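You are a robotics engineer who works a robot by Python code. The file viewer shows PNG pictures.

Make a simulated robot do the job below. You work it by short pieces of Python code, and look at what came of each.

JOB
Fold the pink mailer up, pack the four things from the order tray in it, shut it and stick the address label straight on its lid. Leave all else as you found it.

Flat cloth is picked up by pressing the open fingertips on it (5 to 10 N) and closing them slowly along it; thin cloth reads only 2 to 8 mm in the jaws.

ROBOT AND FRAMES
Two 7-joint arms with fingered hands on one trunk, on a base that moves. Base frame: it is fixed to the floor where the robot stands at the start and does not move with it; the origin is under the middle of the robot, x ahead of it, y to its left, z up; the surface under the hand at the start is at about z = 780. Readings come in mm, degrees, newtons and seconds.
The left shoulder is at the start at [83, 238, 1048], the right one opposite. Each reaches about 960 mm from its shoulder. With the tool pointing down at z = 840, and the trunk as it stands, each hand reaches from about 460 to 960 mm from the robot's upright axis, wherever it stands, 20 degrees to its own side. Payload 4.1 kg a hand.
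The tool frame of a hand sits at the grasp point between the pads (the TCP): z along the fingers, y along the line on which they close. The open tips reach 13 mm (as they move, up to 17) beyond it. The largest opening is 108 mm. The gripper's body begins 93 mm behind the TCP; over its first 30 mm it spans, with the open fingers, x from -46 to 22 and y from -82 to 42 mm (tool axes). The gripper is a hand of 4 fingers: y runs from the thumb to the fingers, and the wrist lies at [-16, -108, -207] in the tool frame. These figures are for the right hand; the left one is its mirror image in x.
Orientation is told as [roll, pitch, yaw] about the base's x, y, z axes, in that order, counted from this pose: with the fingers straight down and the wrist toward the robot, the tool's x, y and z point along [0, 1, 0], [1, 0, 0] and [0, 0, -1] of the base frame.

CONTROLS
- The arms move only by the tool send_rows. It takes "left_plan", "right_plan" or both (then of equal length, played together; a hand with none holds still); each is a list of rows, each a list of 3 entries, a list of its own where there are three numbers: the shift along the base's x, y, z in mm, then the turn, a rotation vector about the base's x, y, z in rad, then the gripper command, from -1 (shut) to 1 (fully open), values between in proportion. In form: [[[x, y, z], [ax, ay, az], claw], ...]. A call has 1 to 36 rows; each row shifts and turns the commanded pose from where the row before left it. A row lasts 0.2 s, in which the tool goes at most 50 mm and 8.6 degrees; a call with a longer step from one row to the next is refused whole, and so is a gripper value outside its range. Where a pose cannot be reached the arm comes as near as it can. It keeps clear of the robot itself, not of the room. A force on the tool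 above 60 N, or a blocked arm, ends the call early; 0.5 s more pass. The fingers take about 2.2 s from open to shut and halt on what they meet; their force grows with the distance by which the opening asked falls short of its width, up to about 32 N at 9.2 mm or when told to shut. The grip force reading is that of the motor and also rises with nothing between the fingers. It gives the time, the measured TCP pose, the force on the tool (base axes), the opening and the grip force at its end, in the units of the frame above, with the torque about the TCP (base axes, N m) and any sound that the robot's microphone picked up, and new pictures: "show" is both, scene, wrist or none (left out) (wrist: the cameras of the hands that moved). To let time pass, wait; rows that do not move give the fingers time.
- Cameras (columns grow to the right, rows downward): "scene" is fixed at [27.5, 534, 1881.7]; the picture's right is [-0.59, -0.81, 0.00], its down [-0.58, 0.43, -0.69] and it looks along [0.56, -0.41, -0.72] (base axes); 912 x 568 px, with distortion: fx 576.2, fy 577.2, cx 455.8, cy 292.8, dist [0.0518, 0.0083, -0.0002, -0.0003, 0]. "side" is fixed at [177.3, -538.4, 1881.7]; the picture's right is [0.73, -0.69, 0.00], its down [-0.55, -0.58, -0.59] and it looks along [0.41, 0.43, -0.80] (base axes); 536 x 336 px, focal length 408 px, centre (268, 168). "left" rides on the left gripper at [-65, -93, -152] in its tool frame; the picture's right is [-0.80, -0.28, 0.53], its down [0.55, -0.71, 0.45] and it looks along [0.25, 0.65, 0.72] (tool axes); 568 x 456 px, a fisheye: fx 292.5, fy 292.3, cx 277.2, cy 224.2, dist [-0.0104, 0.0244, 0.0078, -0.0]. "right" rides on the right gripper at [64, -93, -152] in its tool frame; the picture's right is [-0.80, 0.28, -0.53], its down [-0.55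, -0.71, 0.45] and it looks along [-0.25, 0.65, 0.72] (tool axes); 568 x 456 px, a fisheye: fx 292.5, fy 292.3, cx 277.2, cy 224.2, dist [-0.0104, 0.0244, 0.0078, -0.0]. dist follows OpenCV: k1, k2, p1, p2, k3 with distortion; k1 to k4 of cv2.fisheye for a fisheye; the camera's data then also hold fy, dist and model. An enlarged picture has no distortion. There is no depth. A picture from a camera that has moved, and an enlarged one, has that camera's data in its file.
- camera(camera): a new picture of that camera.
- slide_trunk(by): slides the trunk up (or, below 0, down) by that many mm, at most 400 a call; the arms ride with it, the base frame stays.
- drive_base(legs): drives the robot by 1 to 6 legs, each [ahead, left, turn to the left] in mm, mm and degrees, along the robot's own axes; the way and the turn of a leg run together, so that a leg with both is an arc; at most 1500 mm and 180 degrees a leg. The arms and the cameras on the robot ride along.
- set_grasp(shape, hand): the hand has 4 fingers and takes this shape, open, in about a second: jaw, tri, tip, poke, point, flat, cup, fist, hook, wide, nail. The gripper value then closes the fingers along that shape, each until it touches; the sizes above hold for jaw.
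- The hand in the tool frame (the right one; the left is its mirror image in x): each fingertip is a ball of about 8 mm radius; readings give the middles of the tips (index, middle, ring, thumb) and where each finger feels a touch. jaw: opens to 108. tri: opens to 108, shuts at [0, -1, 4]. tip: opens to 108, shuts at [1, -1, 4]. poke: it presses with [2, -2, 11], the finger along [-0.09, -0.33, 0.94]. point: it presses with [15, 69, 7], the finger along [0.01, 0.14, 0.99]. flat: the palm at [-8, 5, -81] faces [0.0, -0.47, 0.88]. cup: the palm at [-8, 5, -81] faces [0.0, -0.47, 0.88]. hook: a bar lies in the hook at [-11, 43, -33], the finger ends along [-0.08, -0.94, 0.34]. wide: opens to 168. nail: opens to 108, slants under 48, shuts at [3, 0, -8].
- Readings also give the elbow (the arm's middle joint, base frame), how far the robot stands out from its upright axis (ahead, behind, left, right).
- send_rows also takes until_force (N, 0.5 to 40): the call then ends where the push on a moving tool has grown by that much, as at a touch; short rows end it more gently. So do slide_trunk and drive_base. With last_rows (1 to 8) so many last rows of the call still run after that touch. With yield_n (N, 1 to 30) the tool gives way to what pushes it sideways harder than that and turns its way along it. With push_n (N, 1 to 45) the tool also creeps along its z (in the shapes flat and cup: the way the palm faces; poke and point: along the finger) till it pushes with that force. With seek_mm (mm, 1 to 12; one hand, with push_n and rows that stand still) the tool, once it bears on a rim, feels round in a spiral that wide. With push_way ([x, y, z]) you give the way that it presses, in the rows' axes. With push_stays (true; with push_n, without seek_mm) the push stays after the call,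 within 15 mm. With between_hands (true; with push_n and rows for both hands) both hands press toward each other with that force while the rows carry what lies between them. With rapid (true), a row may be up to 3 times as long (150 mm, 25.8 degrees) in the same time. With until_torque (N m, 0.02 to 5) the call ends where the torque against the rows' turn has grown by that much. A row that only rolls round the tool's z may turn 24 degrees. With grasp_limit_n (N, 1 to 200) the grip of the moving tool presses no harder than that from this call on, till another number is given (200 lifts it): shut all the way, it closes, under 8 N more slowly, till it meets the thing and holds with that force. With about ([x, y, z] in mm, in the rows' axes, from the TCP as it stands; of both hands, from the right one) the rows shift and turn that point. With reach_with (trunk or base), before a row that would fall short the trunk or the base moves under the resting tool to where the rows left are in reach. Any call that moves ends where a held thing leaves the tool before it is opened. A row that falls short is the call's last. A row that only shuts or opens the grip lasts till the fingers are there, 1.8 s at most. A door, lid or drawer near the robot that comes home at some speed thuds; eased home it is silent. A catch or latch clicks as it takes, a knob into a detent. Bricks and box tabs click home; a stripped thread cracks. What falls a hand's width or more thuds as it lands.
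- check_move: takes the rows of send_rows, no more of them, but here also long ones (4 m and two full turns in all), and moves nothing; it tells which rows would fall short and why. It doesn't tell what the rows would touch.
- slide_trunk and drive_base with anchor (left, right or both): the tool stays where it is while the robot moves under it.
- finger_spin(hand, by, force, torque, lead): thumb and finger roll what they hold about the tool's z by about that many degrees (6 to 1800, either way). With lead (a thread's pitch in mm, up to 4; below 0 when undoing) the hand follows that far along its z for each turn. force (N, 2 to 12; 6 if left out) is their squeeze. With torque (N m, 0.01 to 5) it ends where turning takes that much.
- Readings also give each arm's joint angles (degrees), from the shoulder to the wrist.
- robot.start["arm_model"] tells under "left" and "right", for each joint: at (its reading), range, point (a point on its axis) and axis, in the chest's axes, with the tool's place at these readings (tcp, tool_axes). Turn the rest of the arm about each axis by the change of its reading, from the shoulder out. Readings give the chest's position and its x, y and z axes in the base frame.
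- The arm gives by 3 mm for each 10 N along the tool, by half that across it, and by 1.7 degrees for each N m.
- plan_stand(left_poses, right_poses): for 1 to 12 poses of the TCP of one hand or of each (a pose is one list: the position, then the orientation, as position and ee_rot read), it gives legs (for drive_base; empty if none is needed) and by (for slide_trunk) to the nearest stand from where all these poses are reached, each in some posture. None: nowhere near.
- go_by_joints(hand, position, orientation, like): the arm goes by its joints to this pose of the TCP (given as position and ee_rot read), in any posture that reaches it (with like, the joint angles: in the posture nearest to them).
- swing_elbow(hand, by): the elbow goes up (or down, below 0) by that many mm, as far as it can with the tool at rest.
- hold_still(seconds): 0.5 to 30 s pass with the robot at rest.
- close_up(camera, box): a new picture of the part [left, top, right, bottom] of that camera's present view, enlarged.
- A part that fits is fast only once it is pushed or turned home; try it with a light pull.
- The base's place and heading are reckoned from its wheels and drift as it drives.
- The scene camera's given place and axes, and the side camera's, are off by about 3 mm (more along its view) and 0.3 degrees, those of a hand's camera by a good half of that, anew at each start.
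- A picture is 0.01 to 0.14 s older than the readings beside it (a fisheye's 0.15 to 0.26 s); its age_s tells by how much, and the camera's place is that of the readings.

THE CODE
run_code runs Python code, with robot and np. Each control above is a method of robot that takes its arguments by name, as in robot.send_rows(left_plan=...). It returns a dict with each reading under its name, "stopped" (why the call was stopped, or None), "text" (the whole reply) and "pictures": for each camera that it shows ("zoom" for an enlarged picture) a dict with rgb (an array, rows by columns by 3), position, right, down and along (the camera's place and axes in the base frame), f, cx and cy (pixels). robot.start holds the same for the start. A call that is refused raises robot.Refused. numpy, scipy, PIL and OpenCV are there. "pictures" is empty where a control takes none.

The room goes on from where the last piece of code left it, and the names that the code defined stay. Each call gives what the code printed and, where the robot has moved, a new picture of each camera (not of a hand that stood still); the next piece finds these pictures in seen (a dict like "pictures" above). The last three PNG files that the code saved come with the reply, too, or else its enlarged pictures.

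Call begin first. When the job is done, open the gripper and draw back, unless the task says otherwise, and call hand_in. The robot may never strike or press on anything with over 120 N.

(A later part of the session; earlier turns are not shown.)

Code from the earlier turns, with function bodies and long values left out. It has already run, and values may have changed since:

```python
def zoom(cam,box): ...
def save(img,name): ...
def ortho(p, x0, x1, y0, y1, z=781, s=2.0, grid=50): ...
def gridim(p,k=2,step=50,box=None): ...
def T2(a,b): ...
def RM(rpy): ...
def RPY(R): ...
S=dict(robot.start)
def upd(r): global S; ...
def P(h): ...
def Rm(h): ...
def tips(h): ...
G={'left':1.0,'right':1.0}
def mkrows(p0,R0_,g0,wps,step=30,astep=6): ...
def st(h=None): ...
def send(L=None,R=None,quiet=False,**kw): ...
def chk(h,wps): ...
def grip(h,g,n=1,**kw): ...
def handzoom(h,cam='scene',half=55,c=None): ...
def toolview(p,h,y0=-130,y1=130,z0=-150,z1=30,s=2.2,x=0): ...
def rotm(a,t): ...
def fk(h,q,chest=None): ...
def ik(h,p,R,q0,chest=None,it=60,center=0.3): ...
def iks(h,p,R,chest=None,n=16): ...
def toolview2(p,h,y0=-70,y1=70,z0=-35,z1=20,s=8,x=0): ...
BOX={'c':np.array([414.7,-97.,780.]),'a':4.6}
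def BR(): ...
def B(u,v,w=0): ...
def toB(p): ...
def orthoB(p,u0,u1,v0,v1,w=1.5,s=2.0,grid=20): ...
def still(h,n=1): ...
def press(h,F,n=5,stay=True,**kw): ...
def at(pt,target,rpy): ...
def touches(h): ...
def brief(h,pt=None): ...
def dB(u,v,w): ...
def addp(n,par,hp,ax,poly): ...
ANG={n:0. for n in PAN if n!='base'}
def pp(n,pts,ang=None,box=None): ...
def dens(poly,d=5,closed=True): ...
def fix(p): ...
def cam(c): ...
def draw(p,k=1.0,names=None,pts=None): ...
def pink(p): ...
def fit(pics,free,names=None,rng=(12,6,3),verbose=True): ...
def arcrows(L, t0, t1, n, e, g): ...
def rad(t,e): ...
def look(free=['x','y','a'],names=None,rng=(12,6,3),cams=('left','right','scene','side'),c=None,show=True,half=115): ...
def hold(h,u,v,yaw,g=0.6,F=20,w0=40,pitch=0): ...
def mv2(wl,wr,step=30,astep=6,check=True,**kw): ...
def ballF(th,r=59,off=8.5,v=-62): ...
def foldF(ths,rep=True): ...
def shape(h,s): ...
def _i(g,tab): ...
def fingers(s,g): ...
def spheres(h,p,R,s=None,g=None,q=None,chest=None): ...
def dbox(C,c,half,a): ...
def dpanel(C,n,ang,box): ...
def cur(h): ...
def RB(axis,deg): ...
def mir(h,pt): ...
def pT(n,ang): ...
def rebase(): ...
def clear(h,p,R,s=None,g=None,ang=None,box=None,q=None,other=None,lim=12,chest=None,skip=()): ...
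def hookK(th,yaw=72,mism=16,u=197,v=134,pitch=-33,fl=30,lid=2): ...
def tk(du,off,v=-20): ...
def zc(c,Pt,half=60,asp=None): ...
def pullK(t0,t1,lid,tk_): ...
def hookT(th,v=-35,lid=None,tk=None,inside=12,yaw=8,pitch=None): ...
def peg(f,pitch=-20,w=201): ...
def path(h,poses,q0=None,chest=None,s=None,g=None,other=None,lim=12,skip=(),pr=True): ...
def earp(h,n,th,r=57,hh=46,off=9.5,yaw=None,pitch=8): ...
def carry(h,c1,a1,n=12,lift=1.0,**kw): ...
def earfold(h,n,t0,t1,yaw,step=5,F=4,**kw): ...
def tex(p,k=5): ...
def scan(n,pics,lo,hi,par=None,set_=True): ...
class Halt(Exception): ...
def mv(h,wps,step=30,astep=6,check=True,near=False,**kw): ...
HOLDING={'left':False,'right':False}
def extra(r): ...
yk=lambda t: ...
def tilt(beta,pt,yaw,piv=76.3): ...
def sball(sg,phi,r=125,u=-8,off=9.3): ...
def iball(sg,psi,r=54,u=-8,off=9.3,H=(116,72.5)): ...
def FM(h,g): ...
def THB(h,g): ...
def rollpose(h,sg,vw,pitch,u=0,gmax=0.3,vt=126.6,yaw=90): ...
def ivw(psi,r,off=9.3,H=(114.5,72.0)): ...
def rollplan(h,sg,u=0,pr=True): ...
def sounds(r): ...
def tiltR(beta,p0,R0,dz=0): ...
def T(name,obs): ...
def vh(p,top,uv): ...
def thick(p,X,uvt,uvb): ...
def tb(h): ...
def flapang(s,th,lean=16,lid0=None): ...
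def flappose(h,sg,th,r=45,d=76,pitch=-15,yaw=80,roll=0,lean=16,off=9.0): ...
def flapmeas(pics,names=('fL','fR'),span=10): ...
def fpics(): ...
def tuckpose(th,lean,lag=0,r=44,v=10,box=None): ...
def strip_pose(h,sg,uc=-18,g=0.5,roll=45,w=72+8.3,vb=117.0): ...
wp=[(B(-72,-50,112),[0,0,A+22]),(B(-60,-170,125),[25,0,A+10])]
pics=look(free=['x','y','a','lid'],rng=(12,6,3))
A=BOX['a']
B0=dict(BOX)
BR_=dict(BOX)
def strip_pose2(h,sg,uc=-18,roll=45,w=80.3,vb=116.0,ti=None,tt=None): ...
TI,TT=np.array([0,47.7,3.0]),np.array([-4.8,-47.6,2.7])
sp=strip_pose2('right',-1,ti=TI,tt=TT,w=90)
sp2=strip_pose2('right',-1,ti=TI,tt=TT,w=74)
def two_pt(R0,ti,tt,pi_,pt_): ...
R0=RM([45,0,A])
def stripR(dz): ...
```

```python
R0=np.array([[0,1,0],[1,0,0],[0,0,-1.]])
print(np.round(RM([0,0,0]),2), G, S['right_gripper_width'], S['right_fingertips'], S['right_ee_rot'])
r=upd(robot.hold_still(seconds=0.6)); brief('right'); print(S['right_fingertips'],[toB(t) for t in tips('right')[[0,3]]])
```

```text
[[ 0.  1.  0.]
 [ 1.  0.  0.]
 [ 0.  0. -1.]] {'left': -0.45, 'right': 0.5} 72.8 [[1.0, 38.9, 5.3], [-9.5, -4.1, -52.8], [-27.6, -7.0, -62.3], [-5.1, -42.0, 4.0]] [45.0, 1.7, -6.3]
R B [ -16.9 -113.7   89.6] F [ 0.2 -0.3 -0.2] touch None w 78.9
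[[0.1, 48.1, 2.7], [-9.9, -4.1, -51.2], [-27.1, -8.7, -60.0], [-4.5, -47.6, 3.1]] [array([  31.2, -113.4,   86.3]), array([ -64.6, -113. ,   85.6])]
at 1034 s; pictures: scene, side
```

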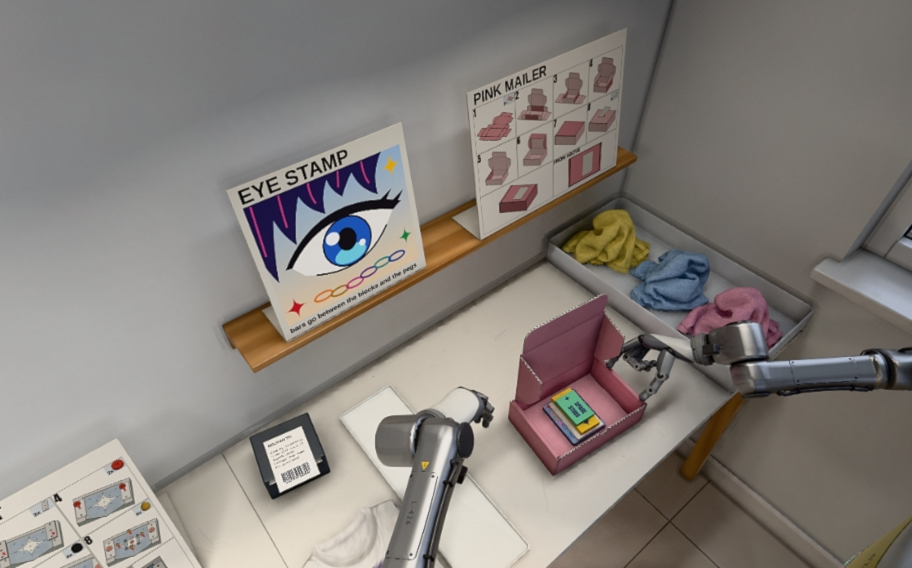

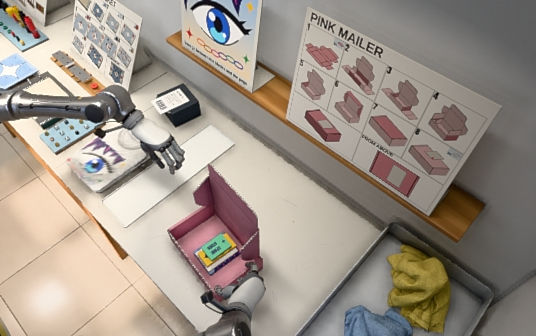

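```python
Rs=RM([45,0,A])
def stripR(dz): return two_pt(Rs,TI,TT,B(35,-118.3,80+dz),B(-60,-116.2,82.5+dz))
print(RPY(stripR(0)[1]),toB(stripR(8)[0]),toB(P('right')))
mv('right',[stripR(8)+(None,3)],quiet=True); print([toB(t) for t in tips('right')[[0,3]]])
r=mv('right',[stripR(-6)],step=2,until_force=3,quiet=True); brief('right'); print([toB(t) for t in tips('right')[[0,3]]])
press('right',18,n=8,push_way=[0,0,-1],quiet=True); brief('right'); print([toB(t) for t in tips('right')[[0,3]]])
save(np.hstack([zc('right',B(33,-114,72),35)['rgb'],zc('right',B(-60,-114,72),50)['rgb']]),'a.png'); save(zc('scene',B(-18,-114,72),35)['rgb'],'b.png')
```

```text
[44.9  3.4 -7.6] [ -12.3 -117.6   93. ] [ -16.9 -113.7   89.6]
[array([  34.4, -119.2,   89.4]), array([ -61.3, -116.1,   91.7])]
   >> stopped in row 6 (right hand): the force on the tool changed by as much as was asked; the commanded pose now lies on the row's line, as far along as the tool got
R B [ -12.3 -119.1   86.6] F [0.8 1.2 2.2] touch [[38.7, -118.6, 72.0], None, None, None] w 79.8
[array([  35.7, -119.9,   82.1]), array([ -60.1, -117.3,   83.9])]
R B [ -10.7 -118.    84.9] F [-0.9 -0.5 18.4] touch [[39.4, -116.5, 70.3], None, None, [-64.6, -115.9, 71.4]] w 84.4
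[array([  34.9, -117.2,   79.8]), array([ -58.5, -116.4,   81.9])]
at 1039 s; pictures: scene, right, side, a.png, b.png
```

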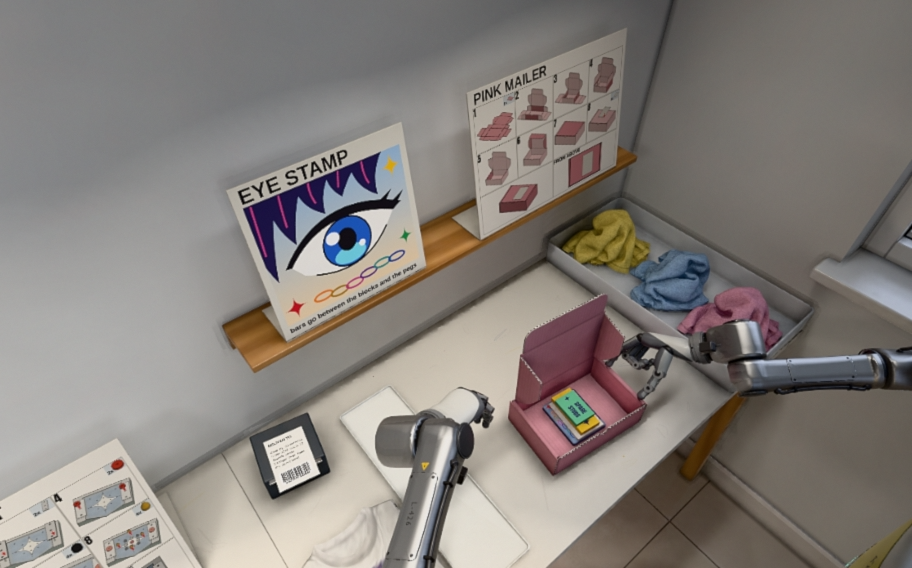

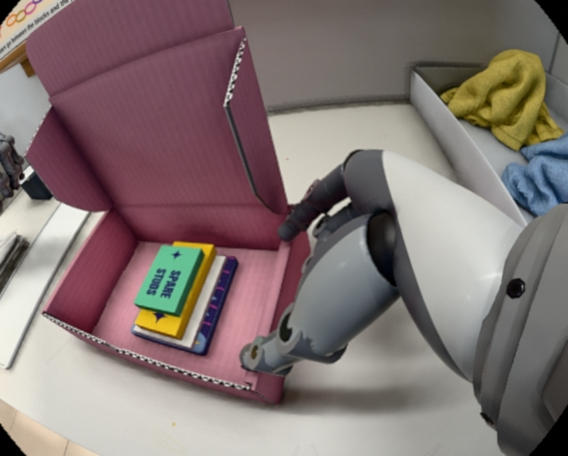

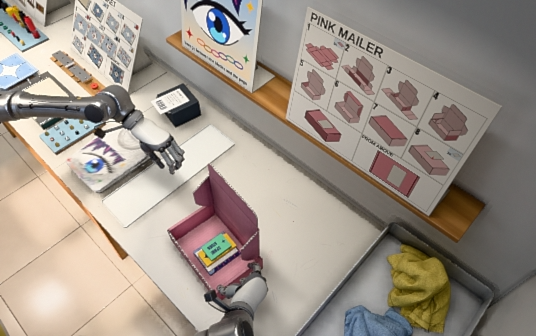

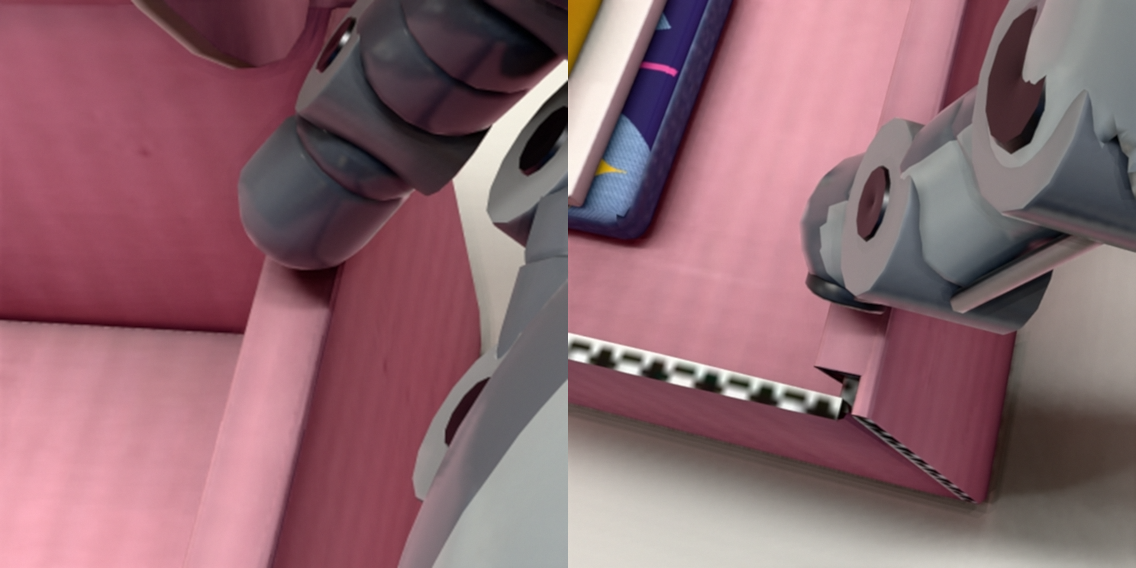

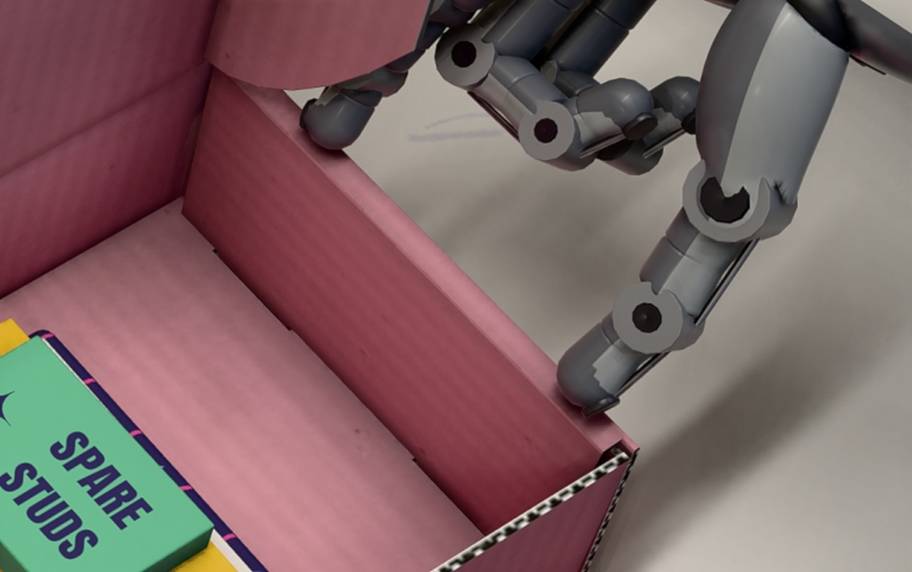

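```python
ANG.update(lid=2.1,tuck=0.5)
TP=[tuckpose(*x) for x in [(0.5,2.1,0),(15,0,-8),(35,-3,-10),(60,-7,-5),(80,-12,0),(102,-17,12)]]
wp=[(B(40,170,310),[0,0,A-40],-0.45),(TP[0][0]+[0,0,48],TP[0][1],-0.45)]
path('left',[(w_[0],w_[1]) for w_ in wp]+TP,s='jaw',g=-0.8,lim=20,other=cur('right'))
mv('left',wp,quiet=True); robot.hold_still(seconds=0.5)
print([toB(t) for t in tips('left')], toB(pp('tuck',[(358,10,0)])[0]))
r=mv('left',[TP[0][:2]],step=5,until_force=2.5,quiet=True); brief('left')
grip('left',-1,n=2,grasp_limit_n=200,quiet=True); HOLDING['left']=True; brief('left'); print(S['left_wrist_torque'])
pics=look(free=['lid','tuck'],rng=(12,6,3),c=B(60,0,220),half=80)
```

```text
0 OK  30 [ 80  58 -65 114  78 -62  32] 
1 OK  41 [ 98  35 -83 102  63 -73  84] indexT/tuck:19
2 OK  41 [ 93  33 -84 102  57 -73  85] indexT/tuck:3 thumbT/tuck:4 midT/tuck:5 ringT/tuck:8
3 OK  32 [ 83  32 -82 111  25 -82  93] indexT/tuck:4 thumbT/tuck:4 midT/tuck:6 ringT/tuck:8
4 OK  29 [ 57  22 -67 110 -14 -85  74] thumbT/tuck:4 indexT/tuck:4 midT/tuck:6 ringT/tuck:8
5 OK  35 [ 39  13 -57 102 -45 -67  67] indexT/tuck:4 thumbT/tuck:4 midT/tuck:6 ringT/tuck:8
6 OK  35 [ 35  12 -56  95 -62 -58  79] indexT/tuck:3 thumbT/tuck:4 midT/tuck:5 ringT/tuck:8
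7 OK  35 [ 35  13 -56  88 -73 -56  89] indexT/tuck:2 midT/tuck:4 thumbT/tuck:4 ringT/tuck:7
[array([ 99.1,   0.2, 307.8]), array([101.9,  18.5, 307.5]), array([104.7,  35.6, 311.2]), array([ 54.3,  14.1, 307.7])] [ 75.8  10.  282.9]
L B [ 75.5   8.1 263.7] F [0.4 0.6 0.5] touch None w 31.4
L B [ 75.9   8.3 263.4] F [ 0.5 -1.2  0.3] touch [[75.5, -0.5, 259.7], [75.1, 20.0, 260.1], [75.5, 36.1, 262.6], [72.5, 8.8, 260.6]] w 0.0
[-0.07, 0.01, -0.1]
fit {'lid': 2.5, 'tuck': 1.2} n 540 med 0.82
at 1049 s; pictures: scene, right, left, side, a.png, b.png, c.png
```

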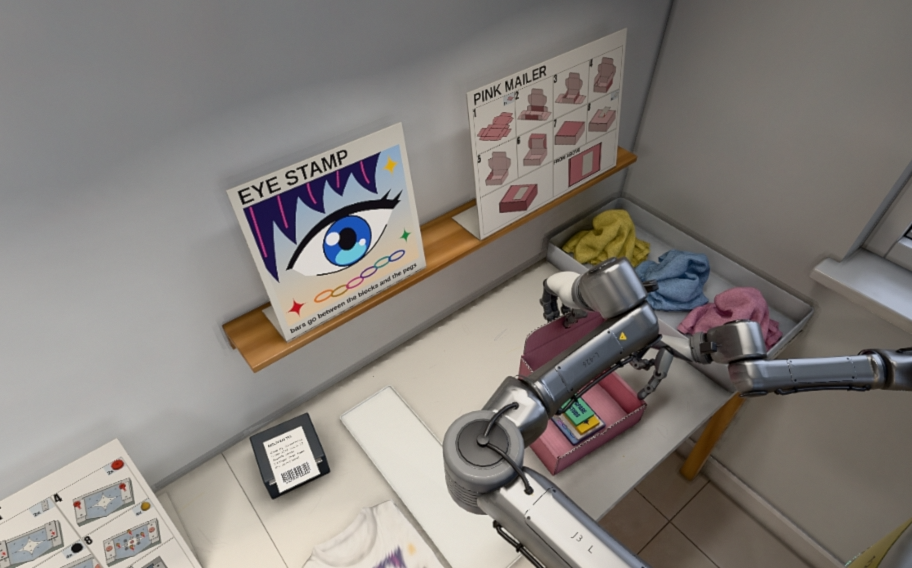

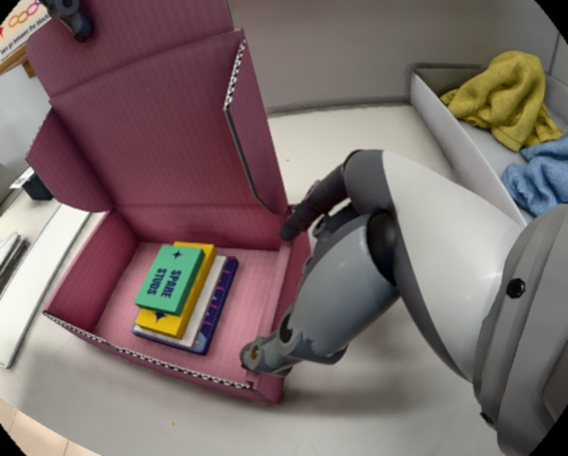

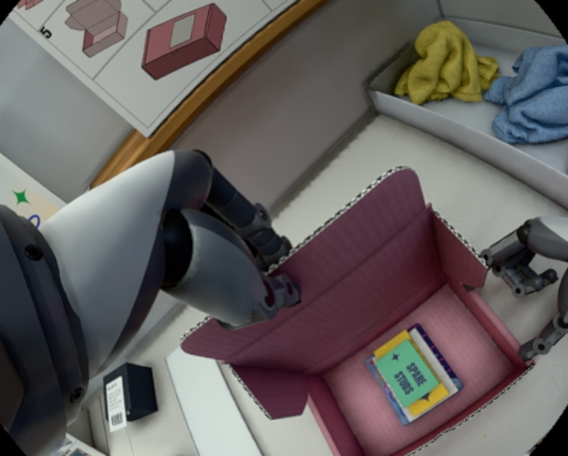

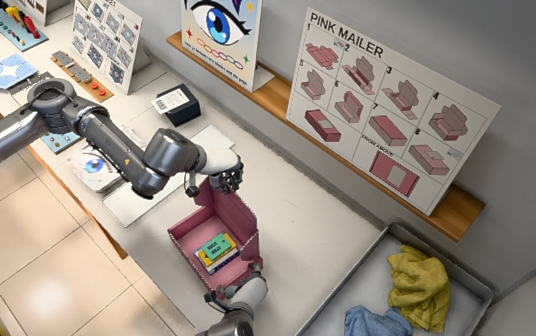

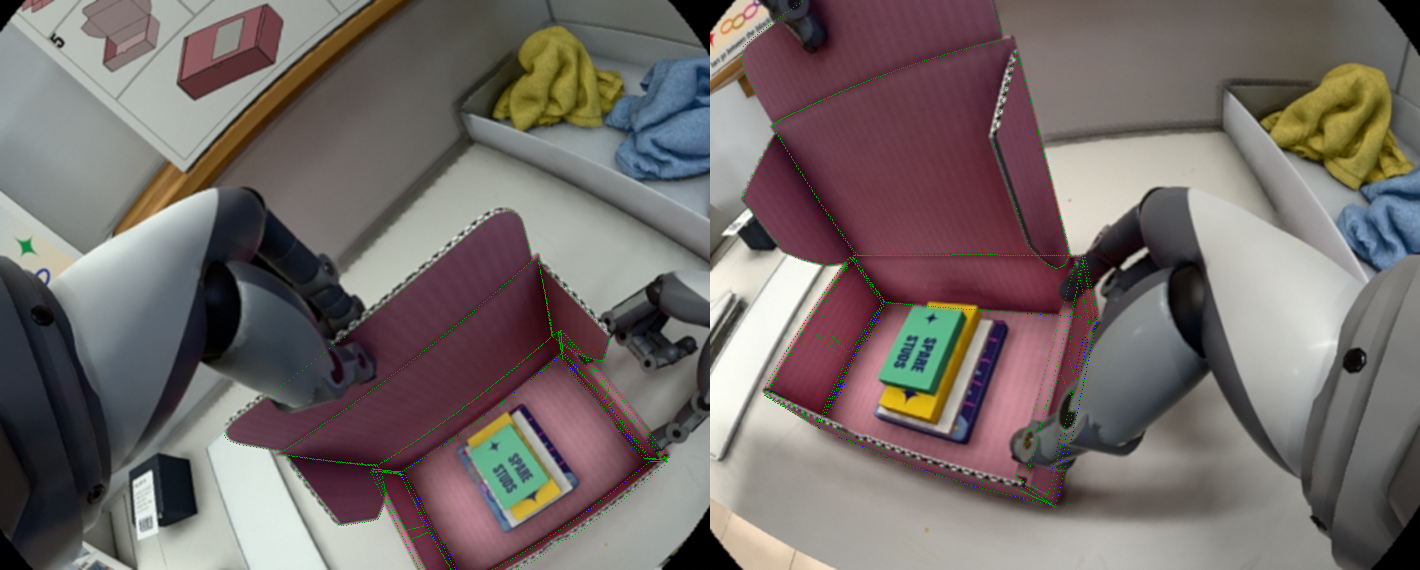

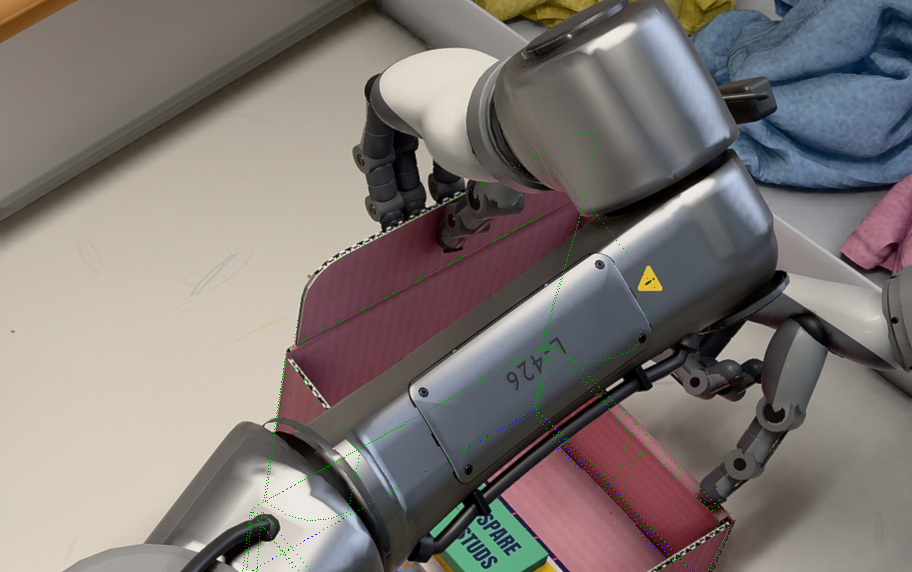

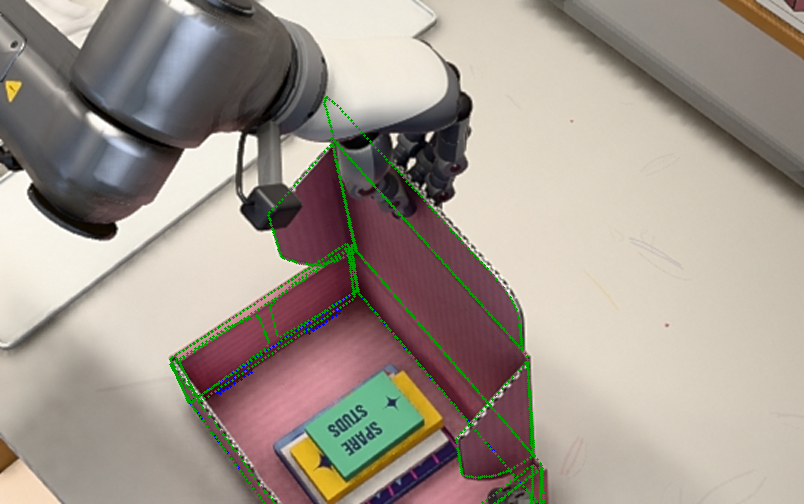

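```python
def armclear(h,lim=30):
    oh='right' if h=='left' else 'left'
    return clear(h,P(h),Rm(h),q=np.array(S[h+'_joint angles'],float),other=cur(oh),lim=lim,skip=('tuck',))
for p in TP[1:4]:
    r=mv('left',[p[:2]],step=3,astep=2.5,until_force=14,quiet=True); ANG.update(p[2]); brief('left'); print(S['left_wrist_torque'],S['left_joint angles'],armclear('left'))
    if r['stopped']: break
pics=look(free=['lid','tuck'],rng=(20,10,5,3),c=B(60,0,200),half=80); brief('right')
```

```text
L B [ 70.    8.2 262.7] F [-1.2 -3.2  1.6] touch [[70.9, -0.7, 260.4], [71.6, 18.0, 260.3], [70.8, 34.8, 264.8], [68.5, 7.7, 258.3]] w 0.0
[0.02, 0.13, -0.07] [80.2, 31.7, -77.7, 112.3, 24.6, -84.6, 89.5] 
L B [ 67.9   8.6 260.5] F [-1.6 -5.8  7.9] touch [[71.0, -0.5, 258.8], [70.1, 16.0, 259.9], [68.5, 36.8, 263.1], [67.7, 7.9, 255.3]] w 0.0
[0.04, 0.25, -0.12] [76.0, 30.3, -86.4, 113.0, -2.4, -88.2, 96.6] 
L B [ 67.3  10.1 247.3] F [-1.3 -7.   9.8] touch [[71.0, 0.0, 245.2], [69.6, 20.5, 245.5], [67.9, 39.4, 247.0], [67.7, 8.9, 243.5]] w 0.0
[0.09, -0.02, -0.15] [73.0, 28.4, -95.1, 107.4, -24.8, -90.6, 104.0] 
fit {'lid': -6.5, 'tuck': 56.3} n 583 med 0.44
R B [ -12.6 -119.6   83.5] F [ 1.5 -2.5 20. ] touch [[40.6, -118.7, 68.4], None, None, [-65.7, -117.0, 69.5]] w 86.5
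at 1055 s; pictures: scene, right, left, side, a.png, b.png, c.png
```

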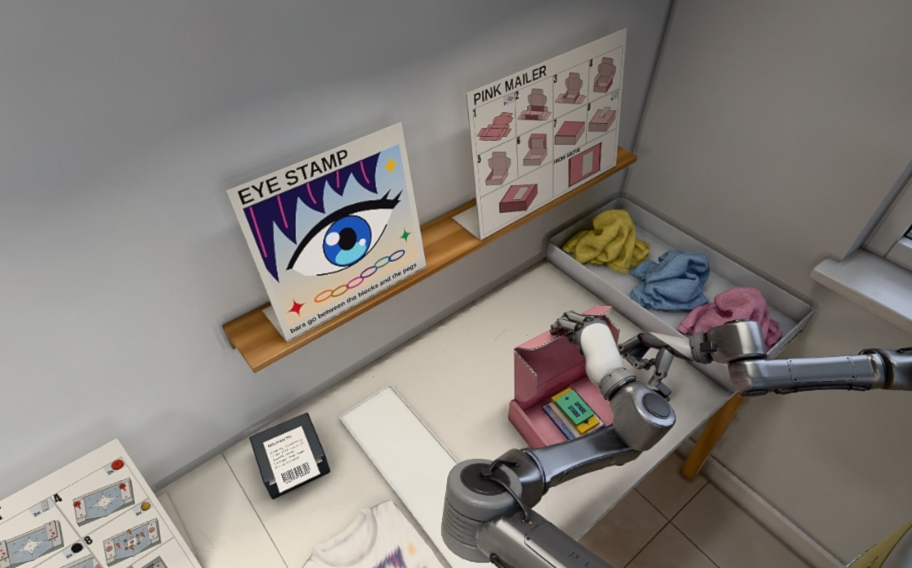

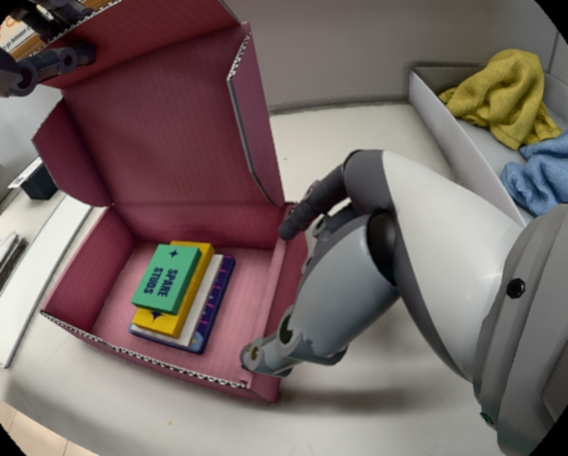

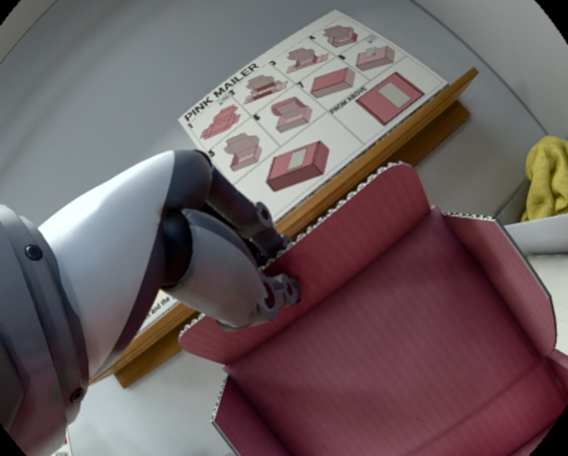

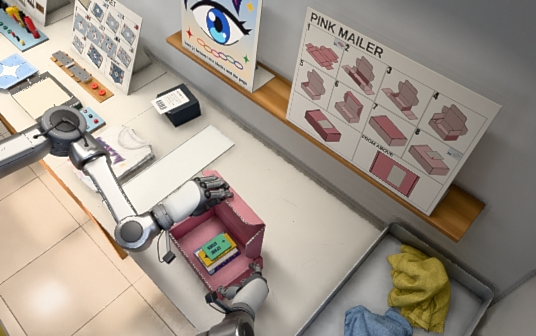

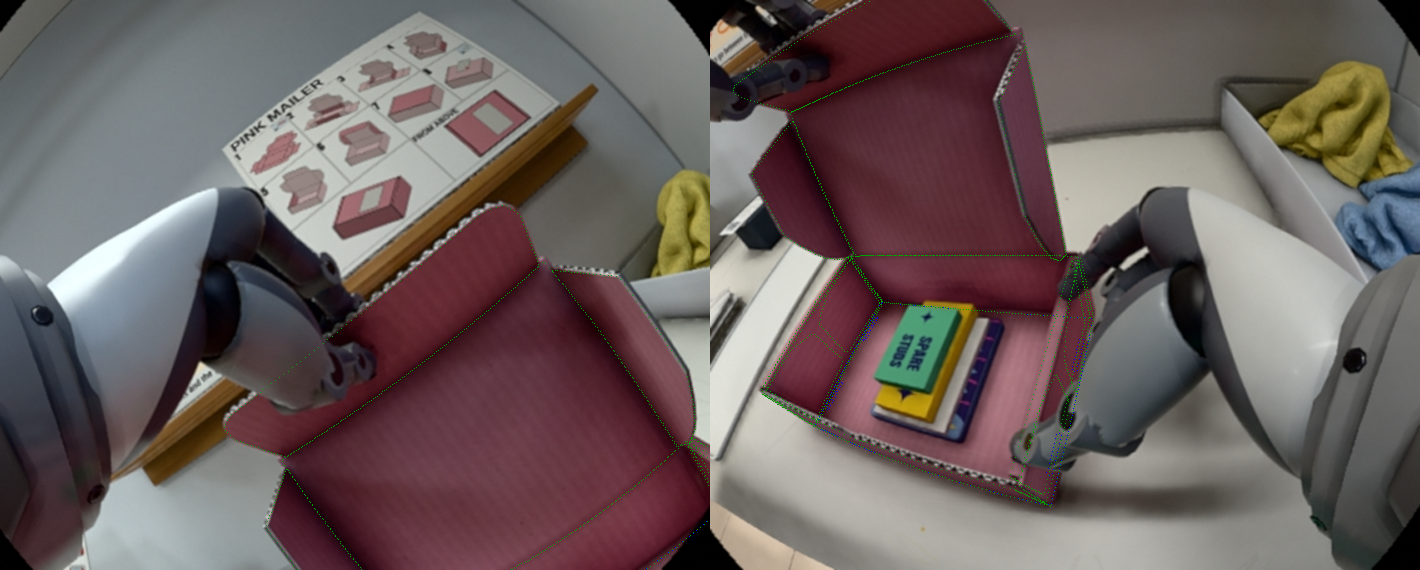

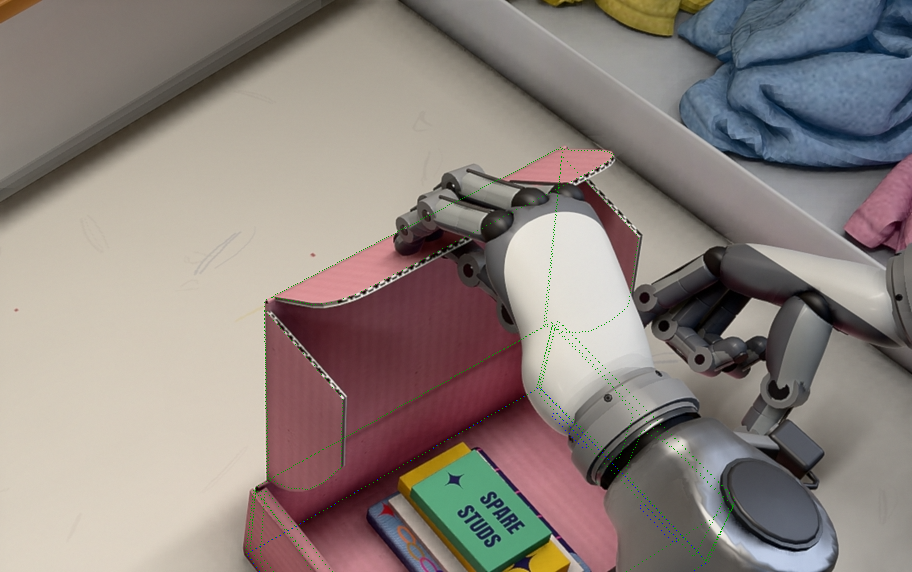

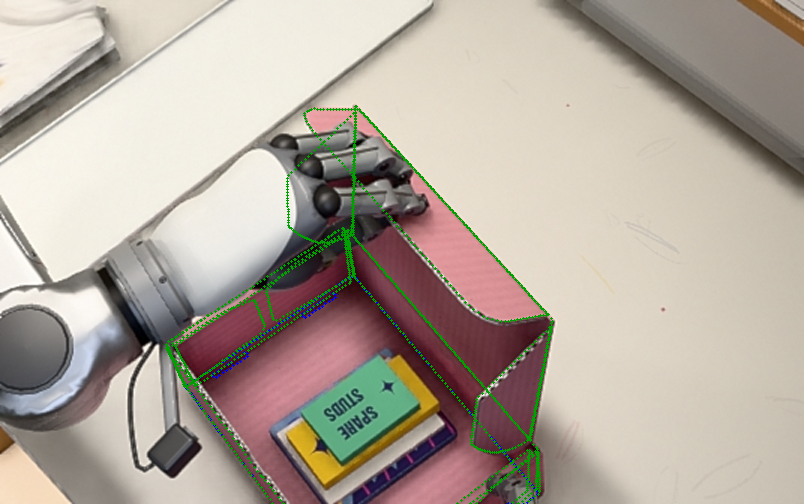

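```python
mv('left',[(P('left')+np.array(dB(0,-2,0)),None,None,2)],quiet=True); brief('left'); brief('right')
TP2=[tuckpose(*x,v=7) for x in [(80,-12,0),(92,-15,6),(104,-17,13)]]
for p in TP2:
    r=mv('left',[p[:2]],step=3,astep=2.5,until_force=12,quiet=True); ANG.update(p[2]); brief('left'); print(S['left_wrist_torque'],S['left_joint angles'],armclear('left')); brief('right')
    if r['stopped']: break
pics=look(free=['lid','tuck'],rng=(20,10,5,3),c=B(60,0,200),half=80)
```

```text
L B [ 67.7  10.  246.9] F [-0.4 -5.   8.5] touch [[71.8, 0.3, 243.8], [71.0, 18.8, 244.8], [67.2, 38.6, 248.2], [68.9, 8.6, 242.5]] w 0.0
R B [ -11.9 -119.1   84.3] F [ 0.6 -1.8 17.7] touch [[41.5, -117.2, 71.2], None, None, [-64.8, -117.4, 71.1]] w 78.5
L B [ 73.8   7.5 232.9] F [0.  2.7 8.4] touch [[78.1, -2.4, 231.1], [78.3, 17.1, 231.0], [72.9, 35.4, 232.2], [74.3, 7.0, 229.1]] w 0.0
[-0.01, -0.07, -0.04] [70.8, 25.8, -98.6, 99.8, -35.7, -91.9, 108.6] 
R B [ -10.2 -118.3   82.5] F [ 2.3 -2.9 19.2] touch [[41.5, -116.6, 68.7], None, None, [-64.8, -115.2, 69.5]] w 81.8
L B [ 79.2   7.5 225.2] F [-0.4  3.1  8.5] touch [[83.7, -1.0, 222.7], [83.3, 16.4, 221.8], [78.8, 35.9, 222.9], [79.7, 7.8, 221.5]] w 0.0
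[0.04, -0.1, -0.1] [70.6, 24.6, -100.8, 96.0, -39.0, -92.7, 111.4] 
R B [ -10.5 -118.3   82.4] F [-0.6 -2.3 18.4] touch [[41.1, -117.1, 69.5], None, None, [-64.0, -115.1, 69.1]] w 79.5
L B [ 80.9   9.2 217.7] F [ 1.5  2.  14.8] touch [[85.5, 0.9, 216.0], [89.6, 16.7, 215.8], [80.3, 36.5, 216.2], [80.4, 9.7, 214.1]] w 0.0
[0.01, -0.36, -0.09] [69.7, 23.5, -101.8, 92.5, -42.2, -93.2, 113.4] fore/F:27
R B [ -11.3 -120.8   85. ] F [ 2.3 -3.1 18.7] touch [[40.8, -119.7, 71.6], None, None, [-64.8, -117.8, 72.0]] w 82.3
fit {'lid': -16.9, 'tuck': 104.0} n 569 med 0.71
at 1060 s; pictures: scene, right, left, side, a.png, b.png, c.png
```

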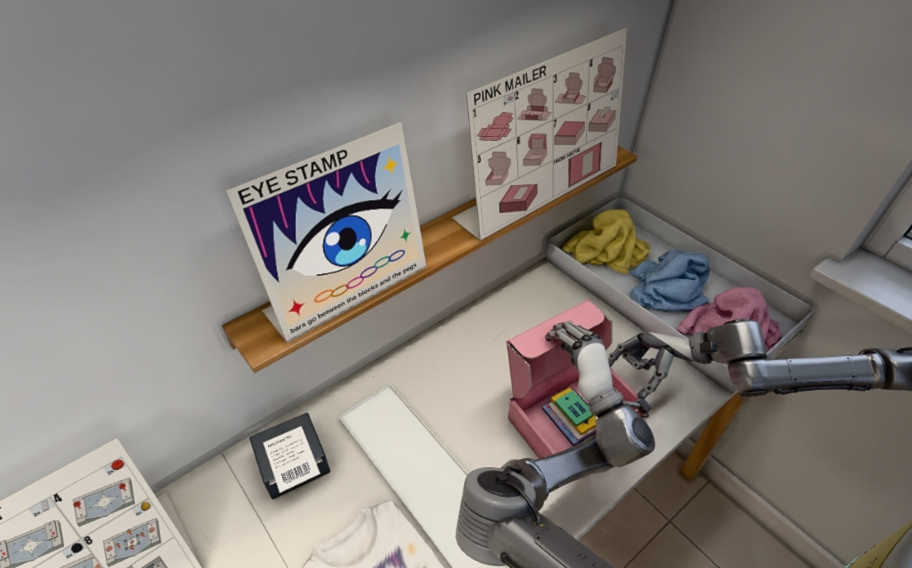

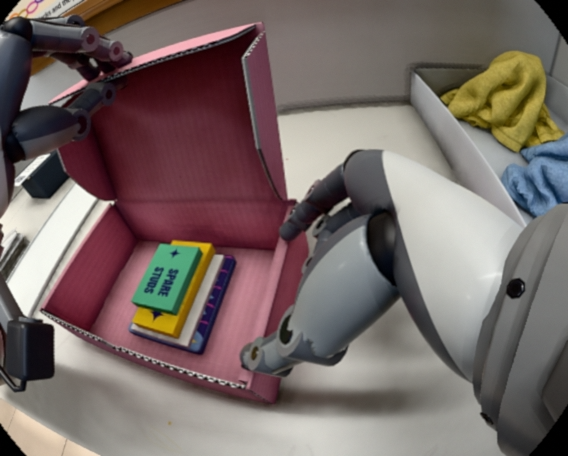

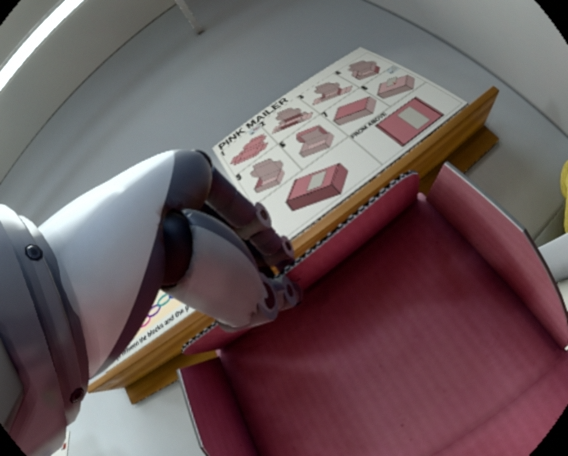

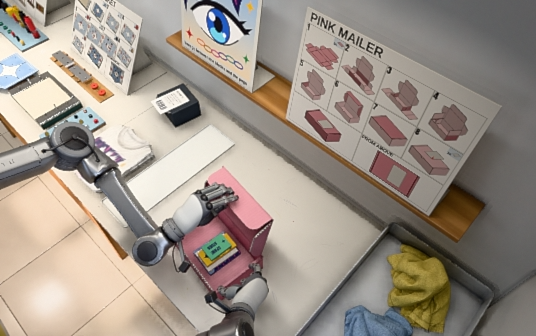

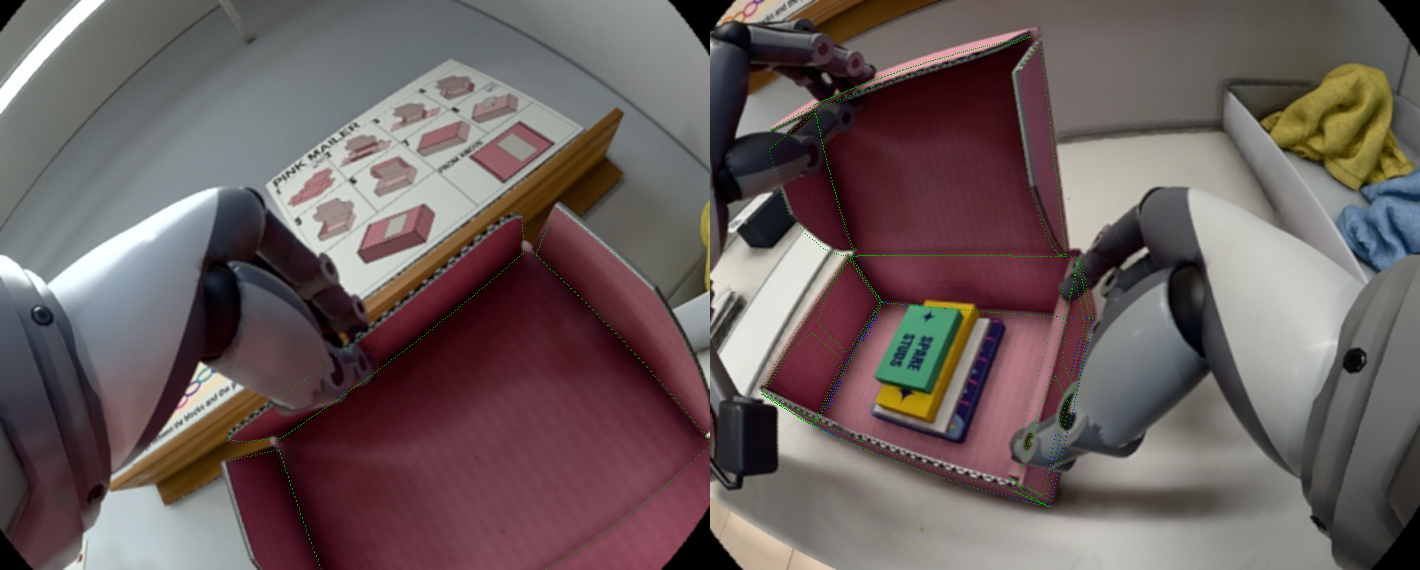

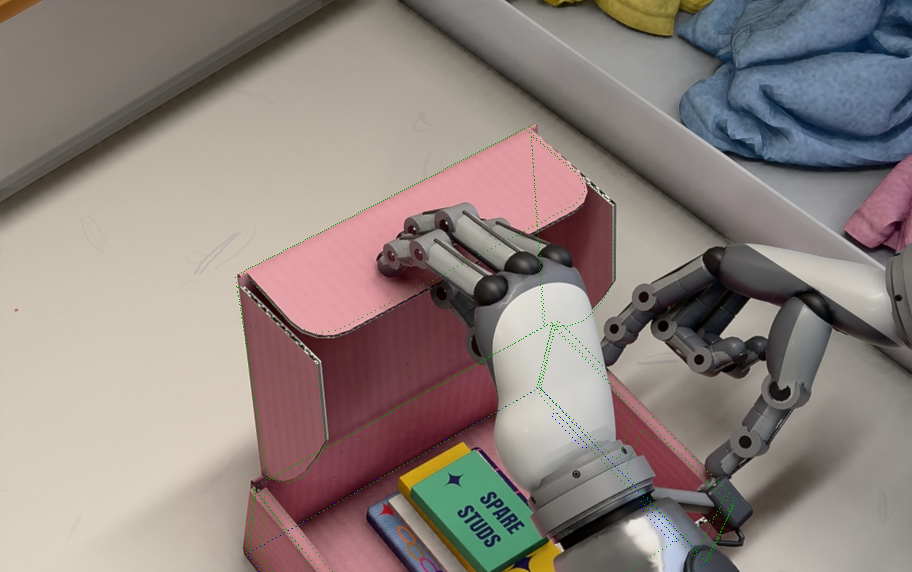

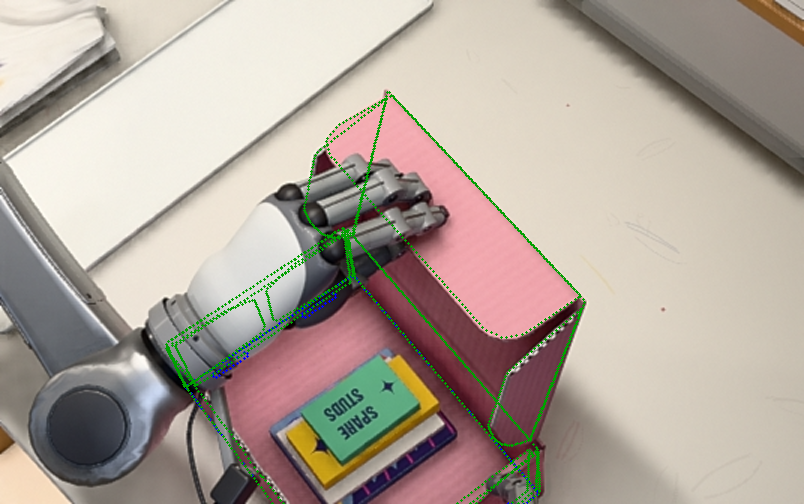

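```python
for p in [tuckpose(*x,v=8) for x in [(90,-12,6),(78,-6,2),(67,0,0)]]:
    r=mv('left',[p[:2]],step=3,astep=2.5,until_force=14,quiet=True); brief('left'); print(S['left_wrist_torque'])
HOLDING['left']=False
grip('left',-0.8,n=2,quiet=True); grip('left',-0.45,n=3,quiet=True); brief('left')
mv('left',[(P('left')-Rm('left')[:,2]*45,None)],step=8,quiet=True,until_force=4); brief('left'); print(armclear('left'))
ANG.update(tuck=67,lid=0); robot.hold_still(seconds=0.5)
pics=look(free=['x','y','a','lid','tuck'],rng=(20,10,5,3),c=B(40,0,160),half=90); brief('right')
```

```text
L B [ 69.9   7.6 223.4] F [0.1 5.4 8.2] touch [[74.5, -0.4, 222.4], [76.9, 15.7, 221.4], [69.0, 34.2, 222.0], [69.2, 7.9, 219.0]] w 0.0
[-0.06, -0.14, -0.01]
L B [ 58.2   7.4 232. ] F [0.2 3.6 3.1] touch [[62.4, -0.8, 229.2], [61.1, 16.7, 229.8], [57.9, 33.6, 230.6], [58.2, 8.2, 225.8]] w 0.0
[-0.02, -0.03, -0.06]
L B [ 41.9   6.4 236.5] F [-0.   2.   0.9] touch [[44.5, -2.5, 233.3], [45.4, 15.8, 233.8], [40.7, 32.5, 235.2], [41.9, 6.9, 231.7]] w 0.0
[-0.01, -0.02, 0.0]
L B [ 42.1   5.9 236.8] F [-0.3 -0.1  0.6] touch None w 29.8
L B [  1.3   7.5 255.7] F [ 0.8  0.6 -0.7] touch None w 29.8

fit {'x': 421.0, 'y': -72.8, 'a': -4.4, 'lid': -1.4, 'tuck': 73.9} n 540 med 0.6
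R B [ -15.2 -121.    83.6] F [ 0.6 -3.1 17.6] touch [[36.8, -118.8, 68.4], None, None, [-67.8, -118.4, 70.1]] w 83.3
at 1071 s; pictures: scene, left, side, a.png, b.png, c.png
```

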